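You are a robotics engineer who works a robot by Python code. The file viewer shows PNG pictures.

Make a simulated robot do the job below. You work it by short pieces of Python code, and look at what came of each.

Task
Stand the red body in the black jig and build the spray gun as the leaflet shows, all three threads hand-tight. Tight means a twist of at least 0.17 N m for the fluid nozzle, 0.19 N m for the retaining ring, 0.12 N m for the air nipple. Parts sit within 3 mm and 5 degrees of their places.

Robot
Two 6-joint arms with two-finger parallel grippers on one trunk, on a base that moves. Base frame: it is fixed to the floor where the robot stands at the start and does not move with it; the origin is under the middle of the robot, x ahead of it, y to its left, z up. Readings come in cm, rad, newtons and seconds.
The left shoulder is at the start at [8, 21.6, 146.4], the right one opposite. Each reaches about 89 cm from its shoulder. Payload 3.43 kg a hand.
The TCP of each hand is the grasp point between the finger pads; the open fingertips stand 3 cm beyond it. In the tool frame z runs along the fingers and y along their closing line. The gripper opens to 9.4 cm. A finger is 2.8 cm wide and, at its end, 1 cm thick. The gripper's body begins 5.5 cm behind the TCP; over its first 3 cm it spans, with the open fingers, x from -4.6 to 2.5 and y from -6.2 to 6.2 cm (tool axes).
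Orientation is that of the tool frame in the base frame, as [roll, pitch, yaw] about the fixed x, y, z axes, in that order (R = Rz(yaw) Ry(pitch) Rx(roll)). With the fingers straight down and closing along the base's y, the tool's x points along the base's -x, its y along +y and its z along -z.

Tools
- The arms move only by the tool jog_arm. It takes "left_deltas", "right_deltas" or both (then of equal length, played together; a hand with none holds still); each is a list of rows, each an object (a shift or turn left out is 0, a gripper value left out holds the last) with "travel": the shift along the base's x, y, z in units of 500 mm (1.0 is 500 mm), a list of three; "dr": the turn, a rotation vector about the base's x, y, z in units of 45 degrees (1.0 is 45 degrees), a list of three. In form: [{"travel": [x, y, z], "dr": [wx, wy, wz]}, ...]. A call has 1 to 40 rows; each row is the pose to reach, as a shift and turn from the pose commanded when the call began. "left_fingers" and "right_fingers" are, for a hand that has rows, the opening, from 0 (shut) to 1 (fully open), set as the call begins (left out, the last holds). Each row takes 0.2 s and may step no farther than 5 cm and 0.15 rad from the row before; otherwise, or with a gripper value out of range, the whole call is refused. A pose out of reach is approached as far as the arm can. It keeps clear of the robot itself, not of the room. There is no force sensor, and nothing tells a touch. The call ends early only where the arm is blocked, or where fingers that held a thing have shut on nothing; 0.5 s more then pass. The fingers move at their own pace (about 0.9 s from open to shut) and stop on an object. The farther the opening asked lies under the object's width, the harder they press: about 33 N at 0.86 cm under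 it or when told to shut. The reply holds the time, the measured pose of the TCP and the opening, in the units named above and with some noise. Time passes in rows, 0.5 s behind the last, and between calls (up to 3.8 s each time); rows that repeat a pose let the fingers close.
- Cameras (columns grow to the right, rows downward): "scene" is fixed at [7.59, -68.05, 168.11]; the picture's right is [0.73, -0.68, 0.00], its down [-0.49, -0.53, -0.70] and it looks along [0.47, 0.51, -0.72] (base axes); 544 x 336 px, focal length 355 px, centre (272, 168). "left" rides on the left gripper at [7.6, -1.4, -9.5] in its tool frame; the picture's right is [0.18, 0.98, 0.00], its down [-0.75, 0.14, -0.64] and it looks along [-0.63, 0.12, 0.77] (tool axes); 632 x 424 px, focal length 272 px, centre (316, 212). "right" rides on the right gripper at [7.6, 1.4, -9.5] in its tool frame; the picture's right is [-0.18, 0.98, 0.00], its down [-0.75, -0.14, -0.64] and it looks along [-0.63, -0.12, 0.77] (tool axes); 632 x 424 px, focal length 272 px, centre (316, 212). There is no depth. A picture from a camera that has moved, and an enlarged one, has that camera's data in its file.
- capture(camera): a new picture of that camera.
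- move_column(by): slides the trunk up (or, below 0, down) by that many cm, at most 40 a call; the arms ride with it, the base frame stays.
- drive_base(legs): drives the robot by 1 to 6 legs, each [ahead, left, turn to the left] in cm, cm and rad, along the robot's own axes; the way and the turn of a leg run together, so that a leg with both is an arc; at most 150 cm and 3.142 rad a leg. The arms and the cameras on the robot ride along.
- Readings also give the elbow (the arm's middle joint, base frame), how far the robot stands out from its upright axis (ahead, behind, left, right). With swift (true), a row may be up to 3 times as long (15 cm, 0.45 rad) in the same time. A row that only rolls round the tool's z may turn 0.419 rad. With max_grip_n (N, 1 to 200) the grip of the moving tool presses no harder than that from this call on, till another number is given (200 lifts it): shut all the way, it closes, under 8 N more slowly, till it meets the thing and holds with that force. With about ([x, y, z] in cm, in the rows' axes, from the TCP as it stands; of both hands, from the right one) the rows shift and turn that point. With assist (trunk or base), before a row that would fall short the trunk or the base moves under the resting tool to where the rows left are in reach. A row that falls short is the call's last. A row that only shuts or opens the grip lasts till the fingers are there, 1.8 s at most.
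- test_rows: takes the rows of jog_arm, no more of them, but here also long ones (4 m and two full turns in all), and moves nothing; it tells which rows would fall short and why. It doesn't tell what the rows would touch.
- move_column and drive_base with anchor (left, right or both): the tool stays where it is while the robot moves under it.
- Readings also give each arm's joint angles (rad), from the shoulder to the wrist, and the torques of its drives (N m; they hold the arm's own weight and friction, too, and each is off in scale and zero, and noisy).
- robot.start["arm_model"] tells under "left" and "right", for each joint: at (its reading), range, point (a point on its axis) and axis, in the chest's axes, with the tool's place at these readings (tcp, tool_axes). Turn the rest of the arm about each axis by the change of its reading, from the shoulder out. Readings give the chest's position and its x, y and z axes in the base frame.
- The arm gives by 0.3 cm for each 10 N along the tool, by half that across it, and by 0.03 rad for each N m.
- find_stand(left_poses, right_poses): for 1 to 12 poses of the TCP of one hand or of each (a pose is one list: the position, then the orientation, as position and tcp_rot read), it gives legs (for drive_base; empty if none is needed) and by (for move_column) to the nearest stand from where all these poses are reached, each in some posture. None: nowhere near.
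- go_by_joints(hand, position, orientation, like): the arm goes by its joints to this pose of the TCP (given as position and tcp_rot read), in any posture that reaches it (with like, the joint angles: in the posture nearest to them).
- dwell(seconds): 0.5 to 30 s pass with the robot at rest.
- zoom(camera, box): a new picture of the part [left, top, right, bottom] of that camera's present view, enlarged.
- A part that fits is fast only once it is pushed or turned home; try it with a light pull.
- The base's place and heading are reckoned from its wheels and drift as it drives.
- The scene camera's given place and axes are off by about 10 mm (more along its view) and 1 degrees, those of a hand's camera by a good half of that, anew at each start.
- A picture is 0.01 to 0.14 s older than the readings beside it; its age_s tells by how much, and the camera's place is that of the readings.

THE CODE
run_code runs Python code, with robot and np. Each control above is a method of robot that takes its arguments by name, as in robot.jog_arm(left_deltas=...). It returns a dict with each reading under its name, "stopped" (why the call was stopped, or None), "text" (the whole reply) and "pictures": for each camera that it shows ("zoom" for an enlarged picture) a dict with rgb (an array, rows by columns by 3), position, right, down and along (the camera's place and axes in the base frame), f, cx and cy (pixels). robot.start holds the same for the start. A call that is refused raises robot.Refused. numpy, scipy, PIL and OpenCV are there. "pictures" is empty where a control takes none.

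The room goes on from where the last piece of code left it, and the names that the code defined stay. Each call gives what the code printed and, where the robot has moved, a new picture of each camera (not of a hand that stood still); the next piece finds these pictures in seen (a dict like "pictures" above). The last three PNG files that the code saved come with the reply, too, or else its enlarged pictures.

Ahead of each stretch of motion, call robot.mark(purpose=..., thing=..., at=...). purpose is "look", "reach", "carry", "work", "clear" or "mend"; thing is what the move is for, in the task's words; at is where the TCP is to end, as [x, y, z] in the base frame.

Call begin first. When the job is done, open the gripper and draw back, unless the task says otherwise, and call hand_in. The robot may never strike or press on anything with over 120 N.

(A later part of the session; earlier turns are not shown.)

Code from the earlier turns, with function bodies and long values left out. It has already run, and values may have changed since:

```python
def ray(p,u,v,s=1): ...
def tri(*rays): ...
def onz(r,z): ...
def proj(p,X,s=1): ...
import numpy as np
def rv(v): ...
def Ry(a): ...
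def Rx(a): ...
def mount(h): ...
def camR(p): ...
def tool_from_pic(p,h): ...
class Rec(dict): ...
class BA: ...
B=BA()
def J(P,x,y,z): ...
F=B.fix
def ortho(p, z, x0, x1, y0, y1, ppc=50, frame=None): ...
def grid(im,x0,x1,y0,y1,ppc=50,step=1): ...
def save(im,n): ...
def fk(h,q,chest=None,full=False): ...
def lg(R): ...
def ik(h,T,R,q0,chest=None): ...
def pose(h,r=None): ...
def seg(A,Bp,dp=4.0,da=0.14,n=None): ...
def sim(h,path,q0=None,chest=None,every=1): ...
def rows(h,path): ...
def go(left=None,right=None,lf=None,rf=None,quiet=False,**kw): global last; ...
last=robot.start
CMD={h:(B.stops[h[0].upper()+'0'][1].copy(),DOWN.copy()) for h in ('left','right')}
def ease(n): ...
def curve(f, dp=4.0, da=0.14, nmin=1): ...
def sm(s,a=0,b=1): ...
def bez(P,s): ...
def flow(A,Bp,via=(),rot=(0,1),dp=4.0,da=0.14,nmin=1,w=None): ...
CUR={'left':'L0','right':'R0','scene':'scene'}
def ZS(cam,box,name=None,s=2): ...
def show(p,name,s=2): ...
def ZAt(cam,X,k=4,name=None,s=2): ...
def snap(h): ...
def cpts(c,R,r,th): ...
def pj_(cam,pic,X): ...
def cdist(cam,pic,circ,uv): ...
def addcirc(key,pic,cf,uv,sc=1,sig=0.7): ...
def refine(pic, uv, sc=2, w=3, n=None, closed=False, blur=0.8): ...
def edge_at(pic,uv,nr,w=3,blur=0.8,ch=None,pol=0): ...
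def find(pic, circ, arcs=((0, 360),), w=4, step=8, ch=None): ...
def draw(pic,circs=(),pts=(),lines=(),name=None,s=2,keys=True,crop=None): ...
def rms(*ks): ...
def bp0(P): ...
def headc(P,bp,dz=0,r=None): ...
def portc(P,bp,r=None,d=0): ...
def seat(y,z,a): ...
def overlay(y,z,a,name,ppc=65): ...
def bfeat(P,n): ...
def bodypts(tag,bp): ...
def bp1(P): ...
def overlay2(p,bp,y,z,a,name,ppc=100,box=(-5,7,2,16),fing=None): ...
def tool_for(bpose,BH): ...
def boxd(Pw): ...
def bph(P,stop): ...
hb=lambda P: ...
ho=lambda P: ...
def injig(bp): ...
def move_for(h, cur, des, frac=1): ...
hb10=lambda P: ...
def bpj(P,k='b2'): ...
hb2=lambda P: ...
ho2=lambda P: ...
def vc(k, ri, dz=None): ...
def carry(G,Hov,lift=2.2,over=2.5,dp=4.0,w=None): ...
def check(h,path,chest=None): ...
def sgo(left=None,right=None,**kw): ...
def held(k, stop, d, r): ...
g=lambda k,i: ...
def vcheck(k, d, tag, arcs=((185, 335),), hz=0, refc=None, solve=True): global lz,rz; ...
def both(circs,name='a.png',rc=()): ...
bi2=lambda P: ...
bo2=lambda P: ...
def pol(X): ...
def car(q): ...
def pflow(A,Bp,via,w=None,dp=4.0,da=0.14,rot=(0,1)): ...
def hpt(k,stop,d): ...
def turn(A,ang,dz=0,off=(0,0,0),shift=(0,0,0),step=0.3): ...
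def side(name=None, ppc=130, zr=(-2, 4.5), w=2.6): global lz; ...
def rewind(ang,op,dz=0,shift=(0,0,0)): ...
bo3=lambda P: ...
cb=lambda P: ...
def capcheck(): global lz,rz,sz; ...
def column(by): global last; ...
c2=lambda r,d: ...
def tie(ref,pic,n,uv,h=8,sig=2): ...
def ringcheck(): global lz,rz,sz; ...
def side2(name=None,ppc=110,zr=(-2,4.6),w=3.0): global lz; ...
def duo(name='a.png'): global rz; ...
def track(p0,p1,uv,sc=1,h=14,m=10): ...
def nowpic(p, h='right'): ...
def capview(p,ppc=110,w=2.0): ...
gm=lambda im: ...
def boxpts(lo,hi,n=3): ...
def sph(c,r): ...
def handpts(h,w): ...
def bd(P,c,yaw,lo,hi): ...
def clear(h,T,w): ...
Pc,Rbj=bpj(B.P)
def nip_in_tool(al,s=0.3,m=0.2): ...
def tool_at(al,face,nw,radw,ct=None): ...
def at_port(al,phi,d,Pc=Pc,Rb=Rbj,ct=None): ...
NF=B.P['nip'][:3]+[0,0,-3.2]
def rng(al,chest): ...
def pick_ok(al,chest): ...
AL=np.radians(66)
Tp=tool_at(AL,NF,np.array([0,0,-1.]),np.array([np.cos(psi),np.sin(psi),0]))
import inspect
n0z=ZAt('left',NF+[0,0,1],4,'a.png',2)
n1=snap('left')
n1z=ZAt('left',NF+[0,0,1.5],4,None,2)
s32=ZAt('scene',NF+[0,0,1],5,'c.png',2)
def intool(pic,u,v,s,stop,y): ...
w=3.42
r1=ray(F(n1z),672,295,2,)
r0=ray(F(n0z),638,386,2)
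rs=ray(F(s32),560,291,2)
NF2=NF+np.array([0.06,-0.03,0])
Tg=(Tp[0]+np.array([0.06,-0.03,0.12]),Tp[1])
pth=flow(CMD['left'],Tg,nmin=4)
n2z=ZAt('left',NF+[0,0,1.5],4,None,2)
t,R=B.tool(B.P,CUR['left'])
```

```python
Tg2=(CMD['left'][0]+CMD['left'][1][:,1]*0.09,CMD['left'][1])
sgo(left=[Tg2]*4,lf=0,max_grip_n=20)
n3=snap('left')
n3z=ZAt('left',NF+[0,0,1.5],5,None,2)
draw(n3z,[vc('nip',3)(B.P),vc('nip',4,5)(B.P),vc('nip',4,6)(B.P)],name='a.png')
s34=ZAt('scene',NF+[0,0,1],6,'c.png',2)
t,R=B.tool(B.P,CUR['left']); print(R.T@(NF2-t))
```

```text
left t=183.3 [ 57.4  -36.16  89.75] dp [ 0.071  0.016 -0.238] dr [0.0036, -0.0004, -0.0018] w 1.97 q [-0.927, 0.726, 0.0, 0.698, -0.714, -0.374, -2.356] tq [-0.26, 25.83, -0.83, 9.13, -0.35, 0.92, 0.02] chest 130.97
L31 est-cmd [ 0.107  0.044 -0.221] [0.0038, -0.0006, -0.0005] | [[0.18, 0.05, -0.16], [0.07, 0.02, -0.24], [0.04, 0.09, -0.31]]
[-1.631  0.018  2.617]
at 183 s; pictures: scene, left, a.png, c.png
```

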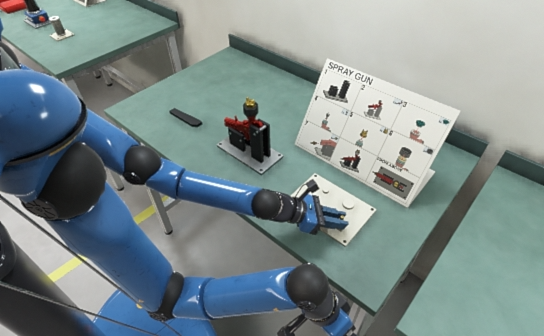

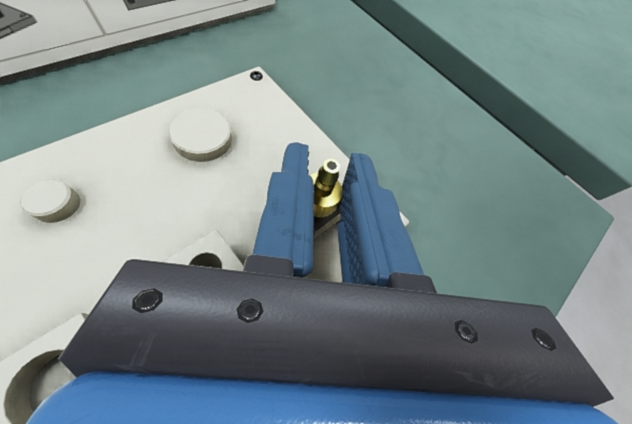

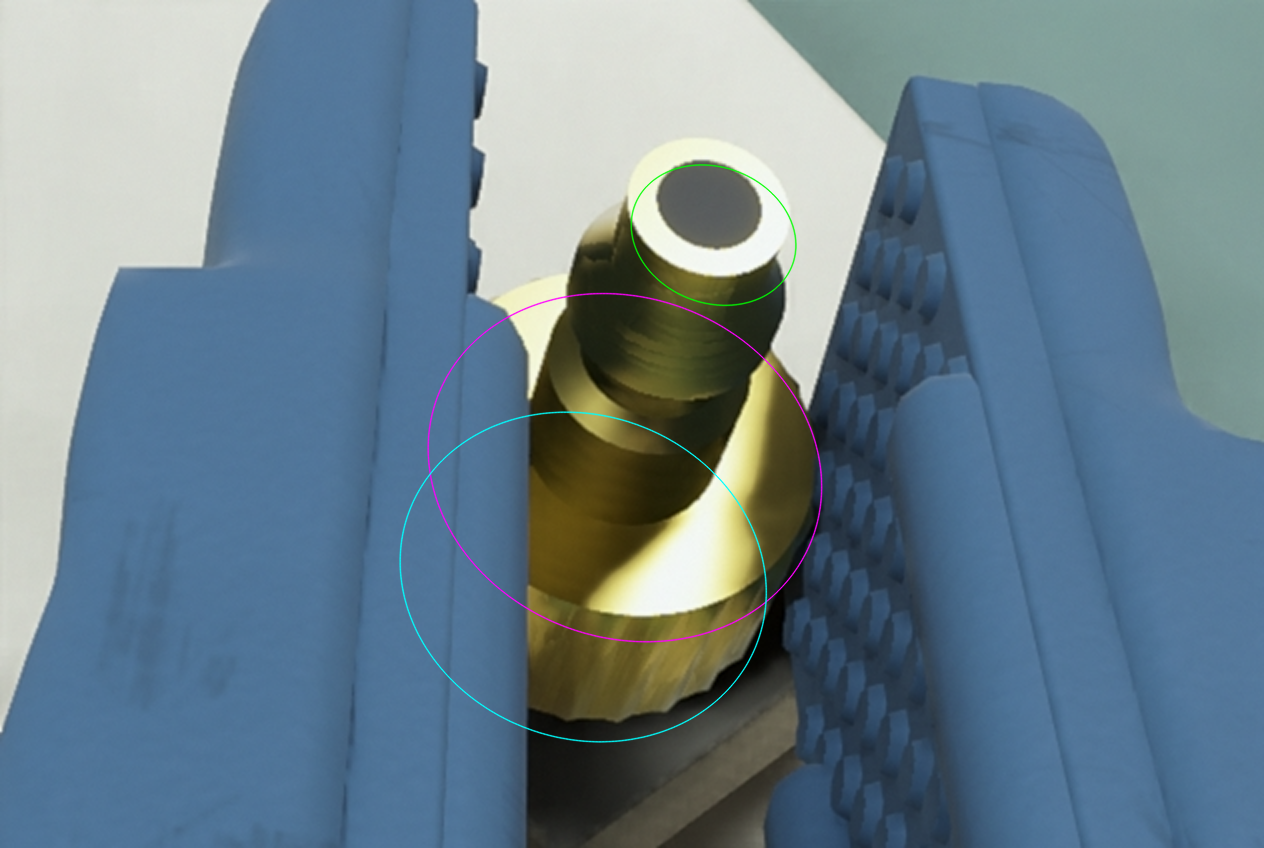

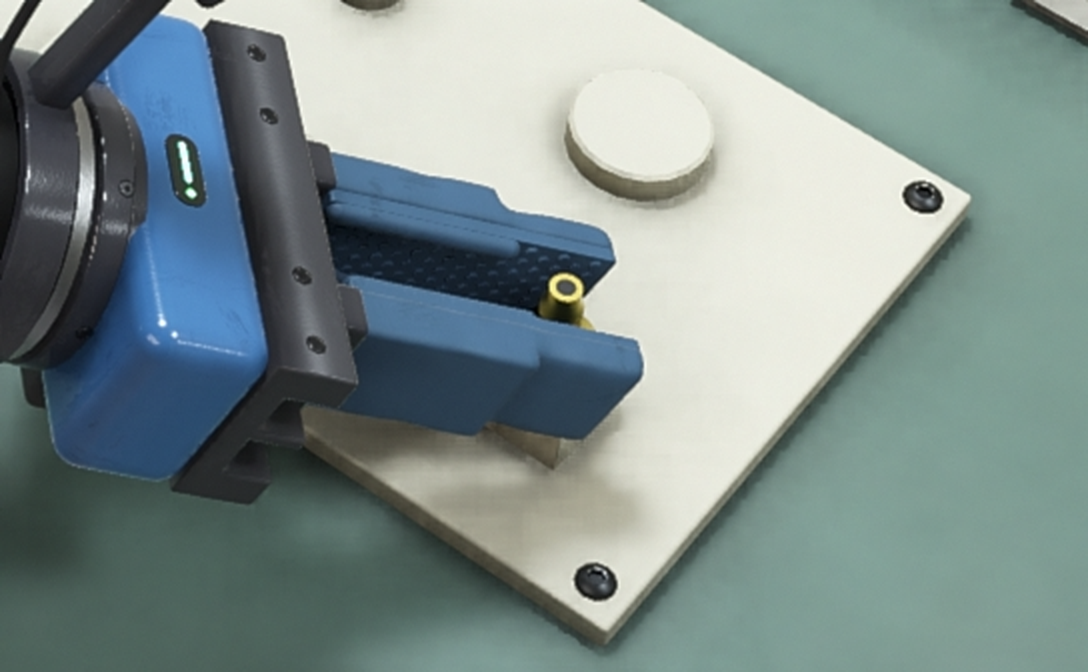

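```python
Ta=at_port(AL,np.radians(22),2.5)
robot.mark(purpose='carry',thing='air nipple',at=Ta[0].round(1).tolist())
column(7.5)
n4=snap('left')
t,R=B.tool(B.P,CUR['left']); c0,n_,rad_=nip_in_tool(AL)
n4z=ZAt('left',t+R@(c0-n_*1.5),5,'a.png',2)
s35=ZAt('scene',t+R@(c0-n_*1.0),6,'c.png',2)
print(last['left_grip_width'])
```

```text
left [ 0.081  0.006 -0.278]
right [-0.23  0.2  -0.15]
chest 130.97 [0.07, 0.02, 138.42] None 184.8
L32 est-cmd [ 0.129  0.023 -0.249] [0.0037, -0.0002, -0.001] | [[0.18, 0.01, -0.27], [0.08, 0.01, -0.28], [0.12, 0.09, -0.16]]
1.97
at 185 s; pictures: scene, right, left, a.png, c.png
```

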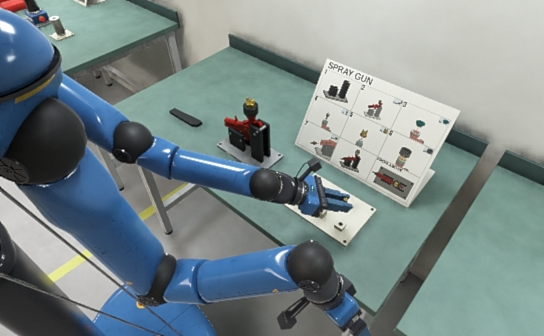

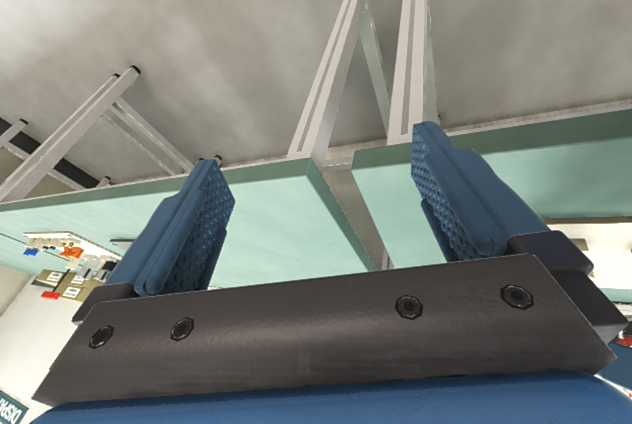

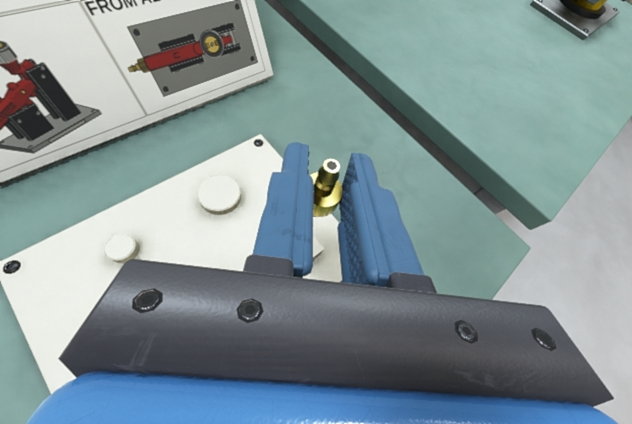

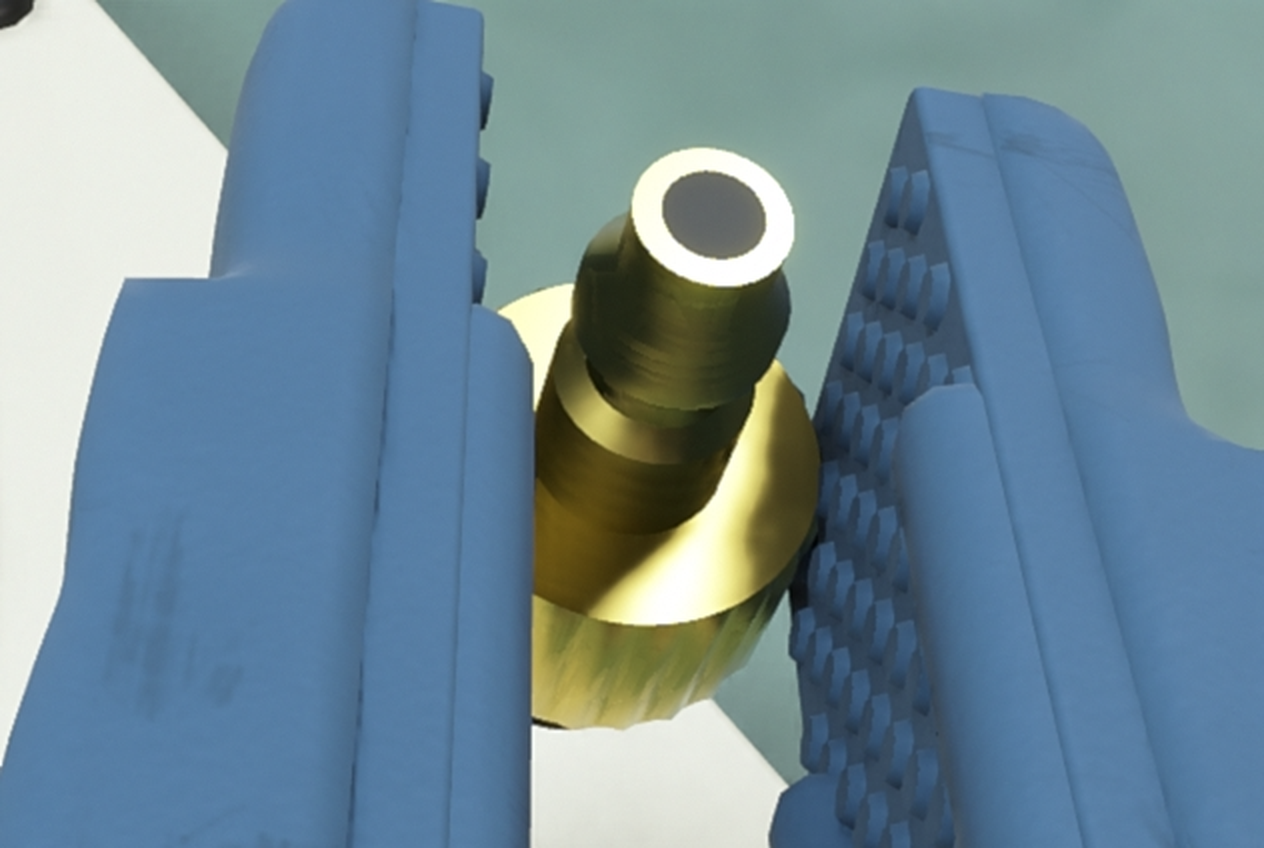

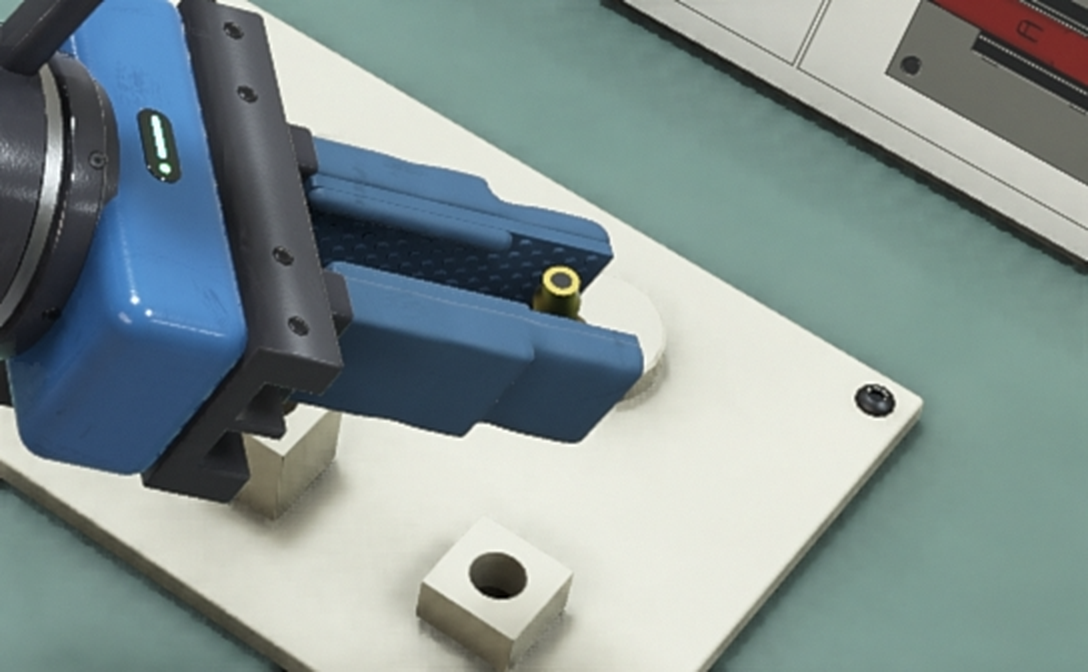

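```python
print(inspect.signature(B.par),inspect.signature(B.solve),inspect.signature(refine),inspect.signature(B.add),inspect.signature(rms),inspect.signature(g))
tipo=[(632,205),(640,177),(665,155),(705,148),(750,158),(780,185),(795,225),(786,258),(760,280),(722,287),(680,277),(647,247)]
bore=[(662,208),(672,183),(708,170),(745,182),(766,220),(755,247),(720,259),(682,245)]
col=[(503,308),(530,293),(562,285),(785,368),(808,410),(819,460),(810,520),(780,570),(730,608),(660,625),(600,620),(545,600)]
uv_t=refine(n4z,tipo); uv_b=refine(n4z,bore); uv_c=refine(n4z,col)
print(uv_t*2,uv_c*2)
draw(n4z,pts=np.r_[uv_t,uv_b,uv_c],name='a.png')
```

```text
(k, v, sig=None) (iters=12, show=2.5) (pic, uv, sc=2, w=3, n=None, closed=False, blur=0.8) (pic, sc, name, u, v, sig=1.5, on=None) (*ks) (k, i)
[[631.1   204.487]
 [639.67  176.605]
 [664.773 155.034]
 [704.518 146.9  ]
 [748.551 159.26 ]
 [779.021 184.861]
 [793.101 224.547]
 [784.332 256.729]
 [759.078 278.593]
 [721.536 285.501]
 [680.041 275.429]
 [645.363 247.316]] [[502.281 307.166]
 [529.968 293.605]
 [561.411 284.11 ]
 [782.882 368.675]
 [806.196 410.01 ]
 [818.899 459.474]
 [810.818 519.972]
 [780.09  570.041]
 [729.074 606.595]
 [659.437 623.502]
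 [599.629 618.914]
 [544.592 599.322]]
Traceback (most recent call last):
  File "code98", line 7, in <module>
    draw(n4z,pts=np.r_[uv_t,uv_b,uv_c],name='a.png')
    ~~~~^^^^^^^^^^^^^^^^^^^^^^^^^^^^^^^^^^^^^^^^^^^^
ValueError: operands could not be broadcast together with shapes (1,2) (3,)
at 185 s; pictures: none, as the robot has not moved
```

```python
from scipy.optimize import least_squares
def camT(pic):
    c=dict(F(pic)); t,R=B.tool(B.P,pic['stop'])
    c['position']=R.T@(np.array(c['position'])-t)
    for k in('right','down','along'): c[k]=R.T@np.array(c[k])
    return c
def cres(c,cen,ax,r,uv):
    # radial miss, in pixels, of image points against a circle
    o=np.array(c['position']); D=np.array(c['along'])+np.outer((uv[:,0]-c['cx'])/c['f'],c['right'])+np.outer((uv[:,1]-c['cy'])/c['f'],c['down'])
    X=o+D*(((cen-o)@ax)/(D@ax))[:,None]; e=X-cen; rr=np.linalg.norm(e,axis=1); e/=rr[:,None]
    Y=cen+e*r; p=proj(c,Y); tg=proj(c,Y+1e-3*np.cross(ax,e))-p; tg/=np.linalg.norm(tg,axis=1)[:,None]
    d=proj(c,X)-p; return d[:,0]*tg[:,1]-d[:,1]*tg[:,0]
c4=camT(n4z); print(n4z['stop'],c4['position'])
print(proj(c4,c4['position']+np.array(c4['along'])*10),c4['cx'],c4['cy'])
def nax(al,be): return np.array([-np.sin(al)*np.cos(be),np.sin(be),np.cos(al)*np.cos(be)])
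uv2t=refine(n2z,[(622,250),(632,282),(660,306),(695,313),(725,305),(745,283)])
uv2b=refine(n2z,[(644,250),(652,230),(682,221),(712,231),(727,260),(718,282),(692,291),(660,280)])
uv2c=refine(n2z,[(457,440),(461,395),(480,355),(515,325),(560,308),(735,370),(762,420),(768,470),(750,525),(705,568),(640,582),(600,578),(468,480)])
c2=camT(n2z)
def rs(x):
    f=x[:3]; a=nax(x[3],x[4]); rt,rb,rc=x[5:8]; f2=x[8:11]; a2=nax(x[11],x[12])
    return np.r_[cres(c4,f-a*3.2,a,rt,uv_t),cres(c4,f-a*3.2,a,rb,uv_b),cres(c4,f-a*1.2,a,rc,uv_c),
      cres(c2,f2-a2*3.2,a2,rt,uv2t),cres(c2,f2-a2*3.2,a2,rb,uv2b),cres(c2,f2-a2*1.2,a2,rc,uv2c),(f@a-np.array([-1.631,0.018,2.617])@a)/0.1]
x0=np.r_[c0,AL,0,0.37,0.235,0.97,c0,AL,0]
so=least_squares(rs,x0); print(so.x,np.degrees(so.x[[3,4,11,12]]),np.sqrt(np.mean(so.fun**2)))
C=np.linalg.inv(so.jac.T@so.jac)*0.4**2; print(np.sqrt(np.diag(C)))
for st in('L30','L31'):
    t,R=B.tool(B.P,st); a=R.T@np.array([0,0,-1.]); print(np.degrees([np.arctan2(-a[0],a[2]),np.arcsin(a[1])]))
t,R=B.tool(B.P,'L32'); X,e=tri(ray(F(n4z),713.5,214,2),ray(F(s35),561,281,2)); print(R.T@(X-t),e, so.x[:3]-3.2*nax(*so.x[3:5]))
print(intool(s35,612,256,2,'L32',-1.065))
```

```text
L32 [ 7.112 -1.823 -9.158]
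[[278.2 338.4]] 278.7 338.9
[-1.586 -0.011  2.667  1.153  0.002  0.369  0.235  1.005 -1.693  0.145  2.665  1.157  0.001] [66.04   0.103 66.301  0.033] 0.306767756543002
[0.024 0.005 0.032 0.003 0.001 0.002 0.002 0.004 0.029 0.007 0.038 0.003 0.001]
[65.992  0.199]
[65.89   0.193]
[1.313 0.004 1.266] [0.07853149553237669, 0.0785314955323658] [ 1.338 -0.017  1.368]
[ 1.24  -1.065  2.803]
at 185 s; pictures: none, as the robot has not moved
```

```python
CT=np.array([-1.59,-0.005,2.65])
HP=handpts('left',2.0); print(HP.shape,HP.min(0),HP.max(0))
def gunclr(T):
    P=T[0]+HP@T[1].T; j=B.P['jig']
    return min(bd(P,j[:3],j[3],[-2.5,-7.6,0],[2.5,0.6,21.6]),bd(P,j[:3],j[3],[-2.3,0,0],[2.3,7.2,13])), bd(P,j[:3],j[3],[-1.1,7,4.5],[1.1,11.4,10]), P[:,2].min()-85.08, P[:,0].max()
def off_port(phi,d,up=0,side=0):
    T=at_port(AL,np.radians(phi),d,Pc,Rbj,CT); return T[0]-T[1]@rad_*up+T[1][:,1]*side,T[1]
TA=off_port(18,5.0,5.5)
print(TA, np.linalg.norm(lg(TA[1]@CMD['left'][1].T)))
def viewat(T):
    c=dict(camT(n4)); c['position']=T[0]+T[1]@c['position']
    for k in('right','down','along'): c[k]=T[1]@c[k]
    return c
for T in (TA,off_port(18,4,6.5),off_port(18,3,6),off_port(22,4,0,-0.6),off_port(22,3,0,0)): print(proj(viewat(T),np.array([Pc,Pc+Rbj[:,2]*2])))
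for via in ([[49,-8,103],[51,13,104]],[[50,-6,108],[53,14,108]],[[55,-14,113],[57,12,113]],[[48,-10,100],[49,14,102]]):
  for rot in((0,1),(0.15,1),(0,0.8)):
    p=flow(CMD['left'],TA,via=via,rot=rot,dp=4.0,da=0.13)
    G=np.array([gunclr(T) for T in p]); m,e,q=check('left',p)
    print(via,rot,len(p),G[:,:3].min(0),G[:,3].max(),round(m,3),round(e,4),q)
```

```text
(489, 3) [ -4.918  -5.1   -25.428] [11.2  5.1  3. ]
(array([60.254, 23.157, 96.842]), array([[-0.216,  0.954, -0.21 ],
       [ 0.77 ,  0.034, -0.637],
       [-0.6  , -0.299, -0.742]])) 2.8495572693610876
[[311.84  169.521]
 [301.864 188.655]]
[[314.893 151.708]
 [304.845 170.43 ]]
[[316.66  148.535]
 [306.117 168.185]]
[[316.406 229.184]
 [302.837 254.162]]
[[309.907 222.023]
 [295.186 248.045]]
[[49, -8, 103], [51, 13, 104]] (0, 1) 24 [0.853 0.906 8.098] 69.43936046505583 -0.069 0.0 [ 0.253  0.71   0.     0.936  0.669 -2.001 -1.504]
[[49, -8, 103], [51, 13, 104]] (0.15, 1) 29 [0.713 0.875 8.098] 69.43936046505583 -0.089 0.0 [ 0.253  0.71   0.     0.936  0.669 -2.001 -1.504]
[[49, -8, 103], [51, 13, 104]] (0, 0.8) 28 [0.123 1.141 8.098] 69.43936046505583 -0.106 0.0 [ 0.253  0.71   0.     0.936  0.669 -2.001 -1.504]
[[50, -6, 108], [53, 14, 108]] (0, 1) 24 [1.21  2.59  8.098] 69.43936046505583 -0.099 0.0 [ 0.253  0.71   0.     0.936  0.669 -2.001 -1.504]
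[[50, -6, 108], [53, 14, 108]] (0.15, 1) 29 [0.893 2.587 8.098] 69.43936046505583 -0.121 0.0 [ 0.253  0.71   0.     0.936  0.669 -2.001 -1.504]
[[50, -6, 108], [53, 14, 108]] (0, 0.8) 28 [1.215 2.375 8.098] 69.43936046505583 -0.147 0.0 [ 0.253  0.71   0.     0.936  0.669 -2.001 -1.504]
[[55, -14, 113], [57, 12, 113]] (0, 1) 24 [0.    3.328 8.098] 69.43936046505583 -0.106 0.0 [ 0.253  0.71   0.     0.936  0.669 -2.001 -1.504]
[[55, -14, 113], [57, 12, 113]] (0.15, 1) 29 [0.    3.184 8.098] 69.43936046505583 -0.124 0.0 [ 0.253  0.71   0.     0.936  0.669 -2.001 -1.504]
[[55, -14, 113], [57, 12, 113]] (0, 0.8) 29 [0.    3.196 8.098] 69.43936046505583 -0.138 0.0 [ 0.253  0.71   0.     0.936  0.669 -2.001 -1.504]
[[48, -10, 100], [49, 14, 102]] (0, 1) 24 [1.588 0.737 8.098] 69.43936046505583 -0.064 0.0 [ 0.253  0.71   0.     0.936  0.669 -2.001 -1.504]
[[48, -10, 100], [49, 14, 102]] (0.15, 1) 29 [1.391 0.697 8.098] 69.43936046505583 -0.085 0.0 [ 0.253  0.71   0.     0.936  0.669 -2.001 -1.504]
[[48, -10, 100], [49, 14, 102]] (0, 0.8) 28 [1.245 1.468 8.098] 69.43936046505583 -0.102 0.0 [ 0.253  0.71   0.     0.936  0.669 -2.001 -1.504]
at 185 s; pictures: none, as the robot has not moved
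```

```python
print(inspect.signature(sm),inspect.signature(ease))
from scipy.interpolate import CubicSpline
def ss(u,a,b): x=np.clip((u-a)/(b-a),0,1); return x*x*(3-2*x)
def carry(TA,phiA,via,ph0=-72,r1=0.7,r2=0.5):
    A=CMD['left']; Rn=off_port(ph0,0)[1]; w1=lg(Rn@A[1].T); w2=lg(TA[1]@Rn.T)
    pts=np.array([A[0]]+via+[TA[0]],float); s=np.r_[0,np.cumsum(np.linalg.norm(np.diff(pts,axis=0),axis=1)**0.5)]; s/=s[-1]; cs=CubicSpline(s,pts,bc_type='natural')
    def f(u):
        x=np.clip(u/r1,0,1); a=1-(1-x)**1.6; y=np.clip((u-r2)/(1-r2),0,1); b=y**1.5
        return cs(u),rv(w2*b)@rv(w1*a)@A[1]
    return curve(f,4.0,0.13)
TA=off_port(5,4.5,5.5)
print(proj(viewat(TA),np.array([Pc,Pc+Rbj[:,2]*2])),TA[0])
for via in ([[49,-8,101],[50.5,15,101]],[[48,-8,101],[50,16,101]],[[48,-10,100],[50,15,100]]):
  for r1,r2 in((0.7,0.5),(0.8,0.55),(0.9,0.5)):
    p=carry(TA,5,via,r1=r1,r2=r2)
    G=np.array([gunclr(T) for T in p]); m,e,q=check('left',p)
    print(via,r1,r2,len(p),G[:,:3].min(0),G[:,3].max(),round(m,3),round(e,4),q)
```

```text
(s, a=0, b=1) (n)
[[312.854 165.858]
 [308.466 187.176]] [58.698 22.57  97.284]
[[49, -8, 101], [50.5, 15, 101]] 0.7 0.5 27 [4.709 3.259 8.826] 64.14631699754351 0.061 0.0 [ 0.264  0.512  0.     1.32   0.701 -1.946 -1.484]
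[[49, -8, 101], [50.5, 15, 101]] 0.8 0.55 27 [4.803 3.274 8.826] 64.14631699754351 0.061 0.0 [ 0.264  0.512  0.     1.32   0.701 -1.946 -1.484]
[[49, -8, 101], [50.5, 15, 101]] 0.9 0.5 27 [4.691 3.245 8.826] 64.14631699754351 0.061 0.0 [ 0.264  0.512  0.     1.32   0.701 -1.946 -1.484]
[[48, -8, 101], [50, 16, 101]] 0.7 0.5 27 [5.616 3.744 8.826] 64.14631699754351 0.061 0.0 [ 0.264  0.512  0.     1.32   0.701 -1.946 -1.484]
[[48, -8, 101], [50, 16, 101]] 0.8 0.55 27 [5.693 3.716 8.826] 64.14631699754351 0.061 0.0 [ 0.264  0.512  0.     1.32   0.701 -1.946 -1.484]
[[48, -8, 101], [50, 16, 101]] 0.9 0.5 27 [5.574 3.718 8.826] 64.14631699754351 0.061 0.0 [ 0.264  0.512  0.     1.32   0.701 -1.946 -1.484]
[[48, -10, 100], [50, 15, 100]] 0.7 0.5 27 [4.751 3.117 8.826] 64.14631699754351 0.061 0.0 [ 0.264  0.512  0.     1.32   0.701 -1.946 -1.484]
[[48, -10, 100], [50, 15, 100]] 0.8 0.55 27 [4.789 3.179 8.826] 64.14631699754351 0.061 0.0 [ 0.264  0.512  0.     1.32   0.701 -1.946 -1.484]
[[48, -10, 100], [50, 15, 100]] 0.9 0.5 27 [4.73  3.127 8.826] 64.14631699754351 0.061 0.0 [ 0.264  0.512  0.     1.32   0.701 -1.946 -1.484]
at 185 s; pictures: none, as the robot has not moved
```

```python
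pc_=carry(TA,5,[[48,-8,101],[50,16,101]],r1=0.9,r2=0.5)
m,e,q=check('left',pc_)
for ph,d in[(10,3),(18,2.5),(22,2),(22,0.5),(26,0.3),(30,0.3),(0,0.3),(-25,0.3),(-50,0.3),(-65,0.3),(-72,0.3),(-78,0.3),(-84,0.3)]:
    T=off_port(ph,d); q,e,m=ik('left',T[0],T[1],q,None); print(ph,d,q,round(m,3),round(e,4),{k:round(float(v),1) for k,v in clear('left',T,3.1).items()})
print(np.array([T[0] for T in pc_]))
sgo(left=pc_)
n5=snap('left')
n5z=ZAt('left',Pc+[0,0,1],4,None,2)
draw(n5z,[portc(B.P,bpj(B.P))],name='a.png'); show(n5,'b.png',2)
s36=ZAt('scene',Pc+[0,0,3],5,'c.png',2)
```

```text
10 3 [ 0.208  0.533  0.     1.123  0.673 -1.854 -1.519] 0.153 0.0 {'table': 3.6, 'rest': 6.7, 'plate': 4.6, 'cheek': 5.9}
18 2.5 [ 0.192  0.638  0.     0.925  0.666 -1.898 -1.507] 0.109 0.0 {'table': 3.5, 'rest': 6.7, 'plate': 4.1, 'cheek': 5.3}
22 2 [ 0.18   0.699  0.     0.804  0.661 -1.907 -1.506] 0.1 0.0 {'table': 3.5, 'rest': 6.8, 'plate': 3.8, 'cheek': 4.8}
22 0.5 [ 0.154  0.692  0.     0.828  0.673 -1.905 -1.474] 0.102 0.0 {'table': 3.8, 'rest': 7.2, 'plate': 3.2, 'cheek': 3.3}
26 0.3 [ 0.148  0.766  0.     0.674  0.665 -1.902 -1.491] 0.105 0.0 {'table': 3.8, 'rest': 7.2, 'plate': 3.0, 'cheek': 3.1}
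30 0.3 [ 0.144  0.885  0.     0.42   0.643 -1.856 -1.545] 0.151 0.0 {'table': 3.7, 'rest': 7.1, 'plate': 2.9, 'cheek': 3.1}
0 0.3 [ 0.164  0.414  0.     1.347  0.68  -1.749 -1.49 ] 0.258 0.0 {'table': 4.7, 'rest': 7.4, 'plate': 3.9, 'cheek': 3.3}
-25 0.3 [ 0.162  0.16   0.     1.651  0.676 -1.39  -1.636] 0.617 0.0 {'table': 3.8, 'rest': 5.9, 'plate': 3.0, 'cheek': 3.1}
-50 0.3 [ 0.133 -0.044  0.     1.728  0.792 -0.886 -1.927] 0.837 0.0 {'table': 3.4, 'rest': 3.7, 'plate': 2.6, 'cheek': 2.9}
-65 0.3 [ 0.099 -0.114  0.     1.663  1.078 -0.57  -2.309] 0.693 0.0 {'table': 2.5, 'rest': 2.4, 'plate': 2.5, 'cheek': 2.8}
-72 0.3 [ 0.08  -0.128  0.     1.605  1.367 -0.457 -2.64 ] 0.362 0.0 {'table': 1.5, 'rest': 1.8, 'plate': 2.5, 'cheek': 2.8}
-78 0.3 [ 0.062 -0.129  0.     1.541  1.728 -0.409 -3.035] -0.034 0.0 {'table': 0.7, 'rest': 1.5, 'plate': 2.5, 'cheek': 2.8}
-84 0.3 [ 0.044 -0.12   0.     1.464  2.125 -0.426 -3.466] -0.464 0.0 {'table': -0.1, 'rest': 1.2, 'plate': 2.3, 'cheek': 2.8}
[[ 56.921 -35.221  97.628]
 [ 56.097 -33.281  97.913]
 [ 55.054 -30.796  98.274]
 [ 54.007 -28.235  98.64 ]
 [ 52.966 -25.583  99.009]
 [ 51.943 -22.826  99.379]
 [ 50.954 -19.944  99.746]
 [ 50.018 -16.915 100.108]
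 [ 49.158 -13.71  100.46 ]
 [ 48.404 -10.29  100.798]
 [ 47.795  -6.605 101.113]
 [ 47.39   -2.773 101.383]
 [ 47.219   1.07  101.584]
 [ 47.283   4.476 101.687]
 [ 47.535   7.445 101.703]
 [ 47.949  10.071 101.639]
 [ 48.512  12.385 101.497]
 [ 49.217  14.396 101.277]
 [ 50.061  16.106 100.977]
 [ 51.036  17.523 100.599]
 [ 52.121  18.697 100.156]
 [ 53.296  19.678  99.659]
 [ 54.548  20.515  99.118]
 [ 55.862  21.245  98.542]
 [ 57.167  21.879  97.964]
 [ 58.193  22.345  97.508]
 [ 58.698  22.57   97.284]]
left t=190.7 [58.89 22.68 97.09] dp [ 0.192  0.11  -0.194] dr [0.0041, -0.0002, -0.0004] w 1.97 q [0.265, 0.515, 0.0, 1.314, 0.695, -1.943, -1.489] tq [-0.26, 21.68, -0.78, 7.49, 0.79, 0.32, 0.07] chest 138.42
L33 est-cmd [ 0.12   0.136 -0.199] [0.0047, -0.0004, 0.0001] | [[0.06, 0.16, -0.25], [0.19, 0.11, -0.19], [0.1, 0.14, -0.1]]
at 191 s; pictures: scene, left, a.png, b.png, c.png
```

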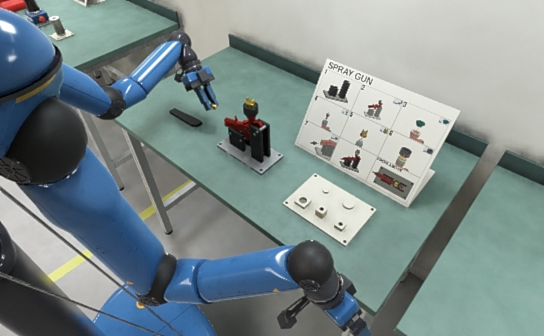

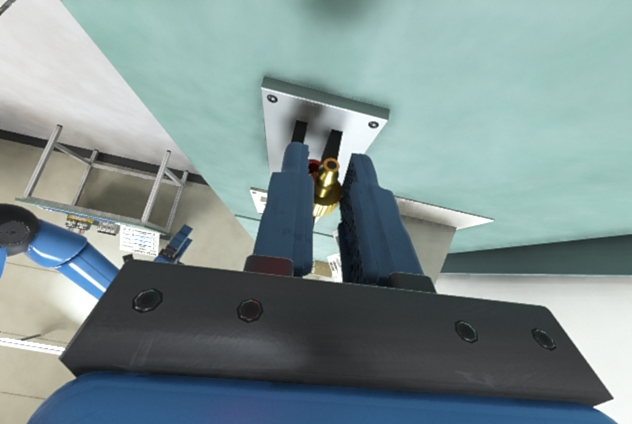

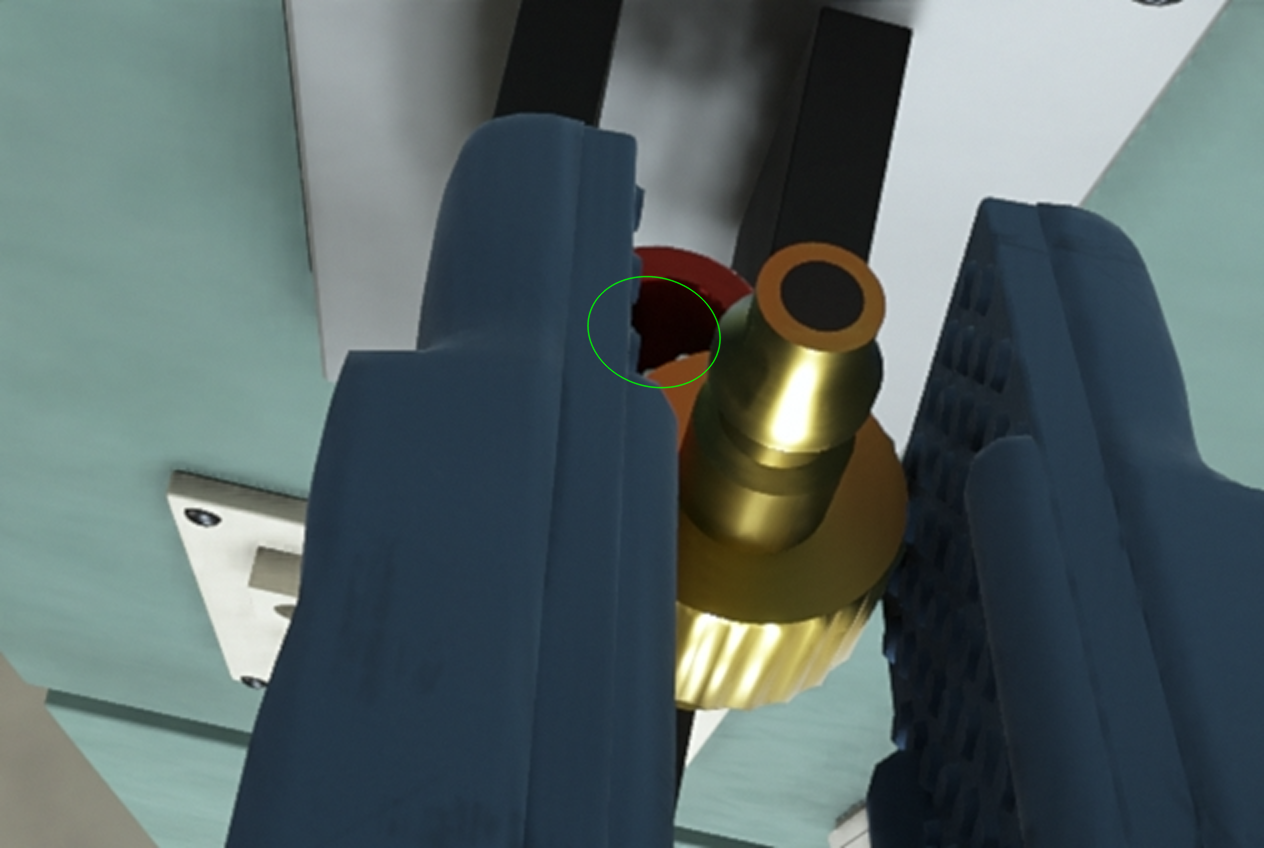

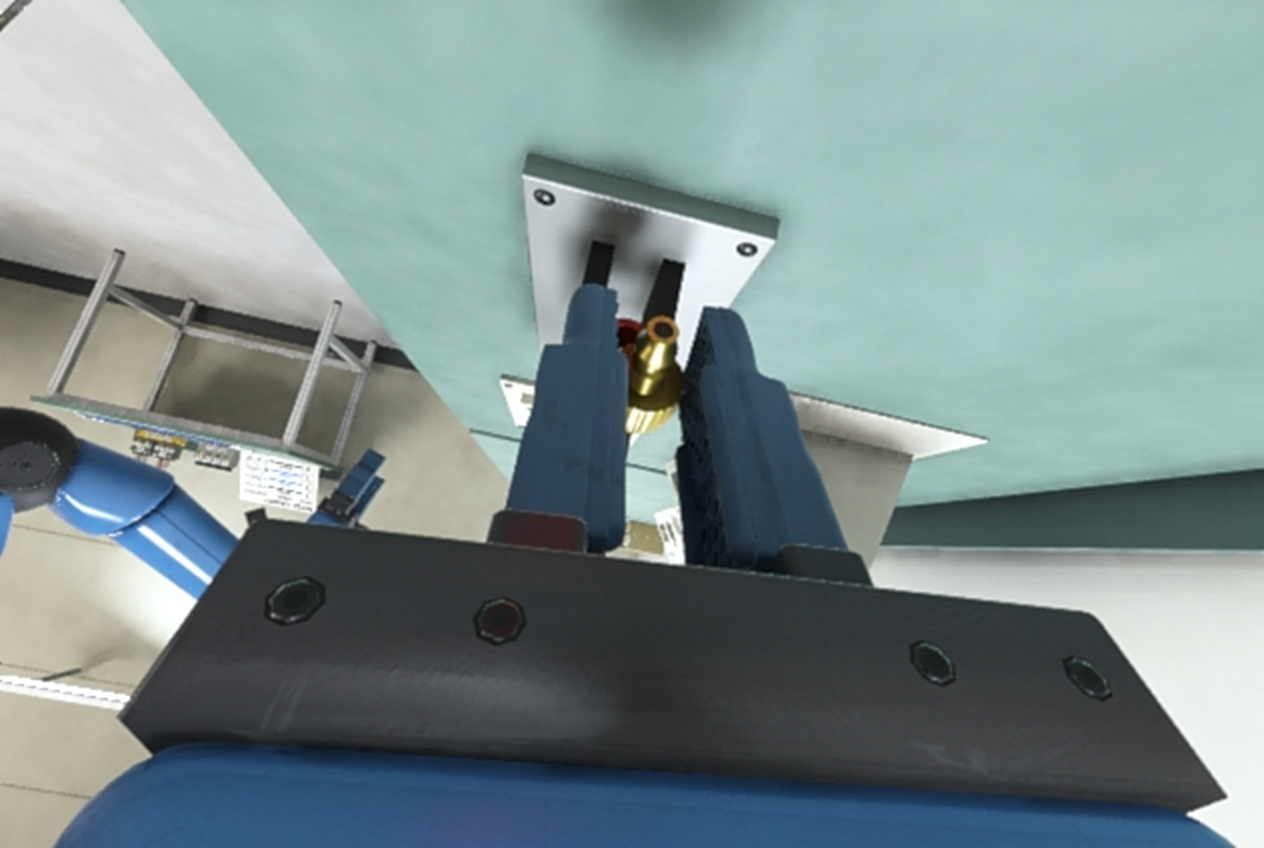

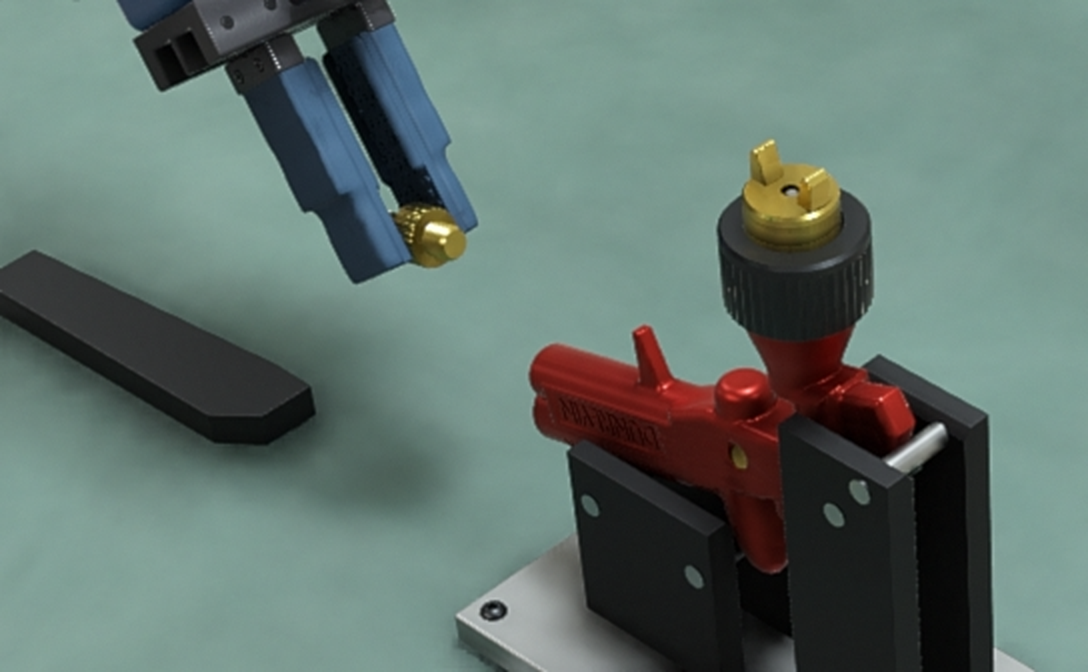

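```python
s37=ZAt('scene',Pc+[0,1.5,2],8,None,2)
t,R=B.tool(B.P,'L33'); f=t+R@CT; a=R@n_
Qn=np.c_[R@rad_,np.cross(a,R@rad_),a]
Qp=Rbj@Rx(-np.pi/2)
draw(s37,[(f,Qn,1.0),(f+a*1.0,Qn,0.4),(Pc,Qp,1.05),(Pc+Rbj[:,2]*2.1,Qp,1.05)],name='a.png')
n5y=ZAt('left',Pc,8,None,2)
im=n5y['rgb'].astype(float)/255; q=dict(n5y); q['rgb']=(im**0.5*255).astype(np.uint8)
draw(q,[(Pc,Qp,0.65),(Pc,Qp,1.05)],name='b.png')
n5j=ZS('left',[245,65,405,172],None,2)
draw(n5j,pts=[B.X(k) for k in('scrNL','scrFL','sNoLB','sNiLB','sFiLB','sFoLB')],name='c.png')
print(B.P['bg'])
```

```text
[-14.776   8.121   0.251   1.882   0.654]
at 191 s; pictures: a.png, b.png, c.png
```

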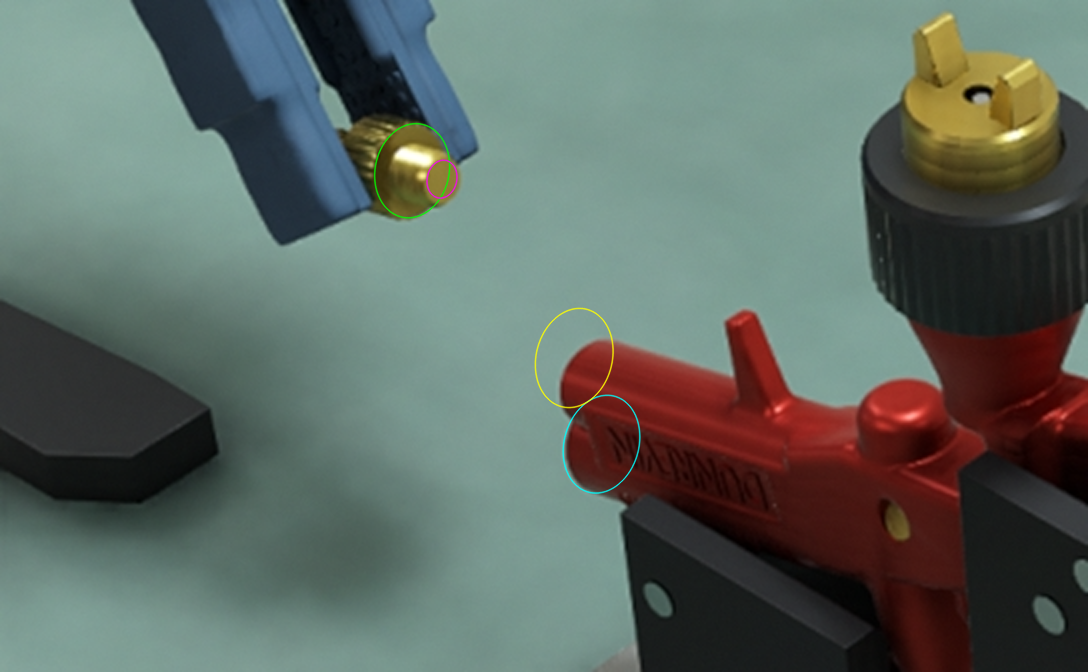

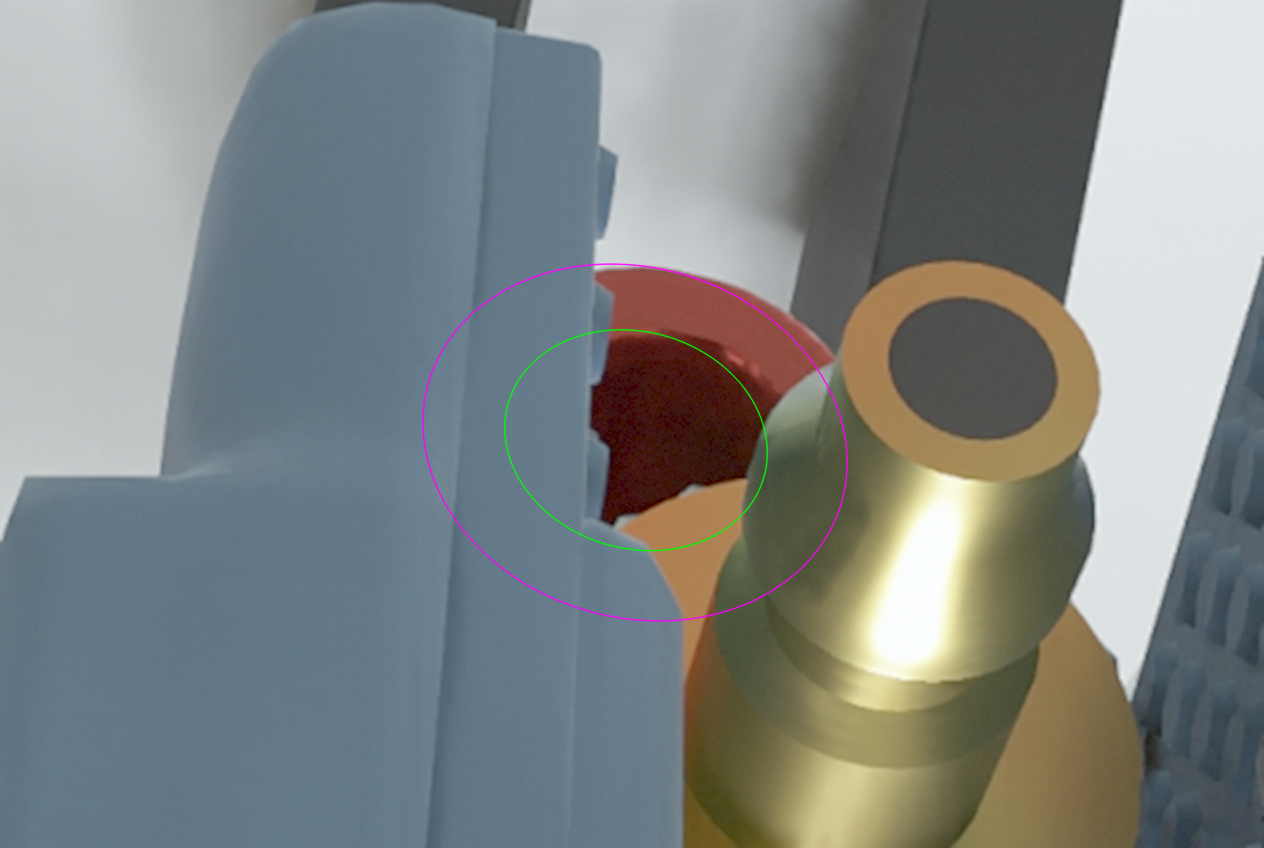

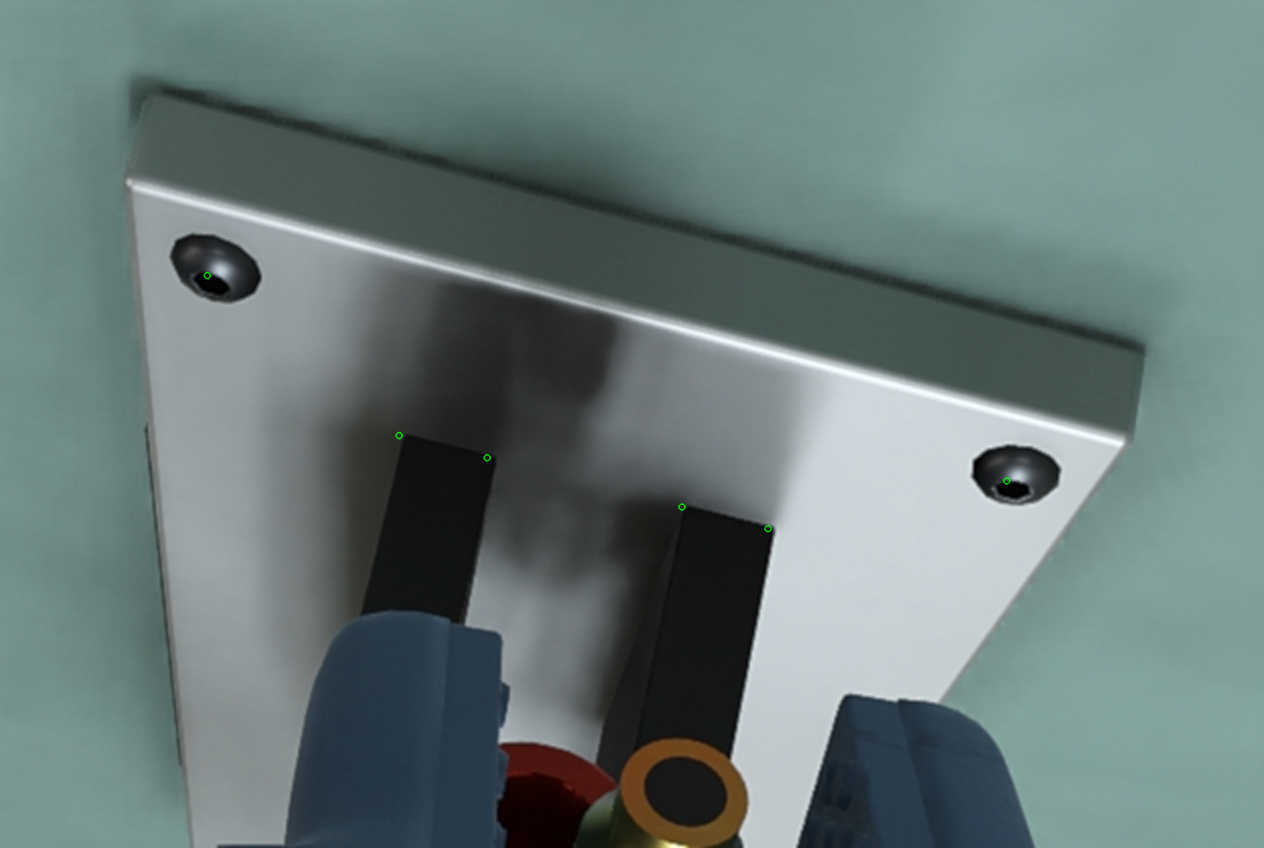

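```python
for k,(u,v) in dict(scrNL=(211,283),scrFL=(1012,489),sNoLB=(404,434),sNiLB=(497,457),sFiLB=(686,505),sFoLB=(776,528)).items(): B.add(n5j,2,k,u,v,1.5)
B.par('b3',B.P['b2'].copy(),[0.15,0.1,0.05,0.004,0.01,0.01])
uvp=np.array([(615,336),(640,334),(670,334),(705,338),(740,355),(775,385)],float)
uvo=refine(n5y,[(600,269),(640,267),(680,271),(720,282),(760,299),(785,314)])
addcirc('port33',n5y,lambda P:portc(P,bpj(P,'b3')),uvp,2,2.0)
addcirc('lobe33',n5y,lambda P:portc(P,bpj(P,'b3'),1.05),uvo,1,2.0)
B.solve(iters=4)
print(B.P['b2'],B.P['b3'],rms('port33','lobe33'))
t,R=B.tool(B.P,'L33'); print(t-CMD['left'][0],lg(R@CMD['left'][1].T))
Pc3,Rb3=bpj(B.P,'b3'); print(Pc3,Rb3[:,1],Pc,Rbj[:,1])
```

```text
cost 502.1 nobs 530 it 3
port33 6 rms px 0.95 | lobe33 6 rms px 0.87 | 
[ 0.007 10.361  5.732  0.012 -0.001  0.004] [ 0.09  10.347  5.72   0.012 -0.001  0.004] None
[ 0.072  0.124 -0.199] [ 0.004 -0.    -0.   ]
[59.157 13.953 91.972] [-0.11   0.963 -0.247] [59.06  13.954 91.994] [-0.112  0.963 -0.246]
at 191 s; pictures: none, as the robot has not moved
```

```python
def P3(phi,d,ct=None): return at_port(AL,np.radians(phi),d,Pc3,Rb3,CT if ct is None else ct)
ERR=np.array([0.07,0.12,-0.2]); ER=np.array([0.004,0,0])
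def comp(T,e=None): return T[0]-(ERR if e is None else e),rv(-ER)@T[1]
TB=comp(P3(22,2.2))
pb=flow(CMD['left'],TB,via=[comp(P3(20,3.3))[0]+[0,0,0.5]],dp=1.8,da=0.08)
print(len(pb),np.array([T[0] for T in pb]),check('left',pb))
robot.mark(purpose='carry',thing='air nipple',at=P3(22,0.45)[0].round(1).tolist())
sgo(left=pb)
def bright(p,g_=0.55):
    q=dict(p); q['rgb']=((p['rgb']/255.)**g_*255).astype(np.uint8); return q
def look(k=5):
    p=snap('left'); t,R=B.tool(B.P,CUR['left']); f=t+R@CT; a=R@n_; Qn=np.c_[R@rad_,np.cross(a,R@rad_),a]; Qp=Rb3@Rx(-np.pi/2)
    z=ZS('left',[262,150,388,234.5],None,2); s=ZS('scene',[195,105,263,147],None,2)
    draw(bright(z),[(Pc3,Qp,0.65),(Pc3,Qp,1.05)],name='a.png'); draw(s,[(f,Qn,1.0),(f+a*1.0,Qn,0.4),(Pc3,Qp,1.05)],name='b.png'); show(bright(p,0.7),'c.png',2)
    print('face in port frame',Rb3.T@(f-Pc3),'axis',Rb3.T@a)
    return p,z,s
n6,n6z,s38=look()
```

```text
6 [[58.742 22.185 96.647]
 [58.837 21.388 95.391]
 [58.943 20.538 94.175]
 [59.048 19.751 93.232]
 [59.14  19.122 92.705]
 [59.182 18.867 92.597]] (np.float64(0.06689830035327127), np.float64(4.750407582408127e-06), array([ 0.181,  0.7  ,  0.   ,  0.805,  0.665, -1.911, -1.507]))
left t=192.4 [59.29 19.05 92.37] dp [ 0.108  0.183 -0.227] dr [0.0024, -0.0039, 0.0017] w 1.97 q [0.183, 0.705, 0.0, 0.794, 0.661, -1.901, -1.515] tq [-0.28, 22.89, -0.71, 7.55, 0.89, -0.11, 0.1] chest 138.42
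L34 est-cmd [ 0.146  0.122 -0.224] [0.0023, -0.005, 0.0032] | [[0.16, 0.05, -0.28], [0.11, 0.18, -0.23], [0.19, 0.15, -0.11]]
face in port frame [ 0.089  2.194 -0.023] axis [ 0.002 -1.     0.002]
at 192 s; pictures: scene, left, a.png, b.png, c.png
```

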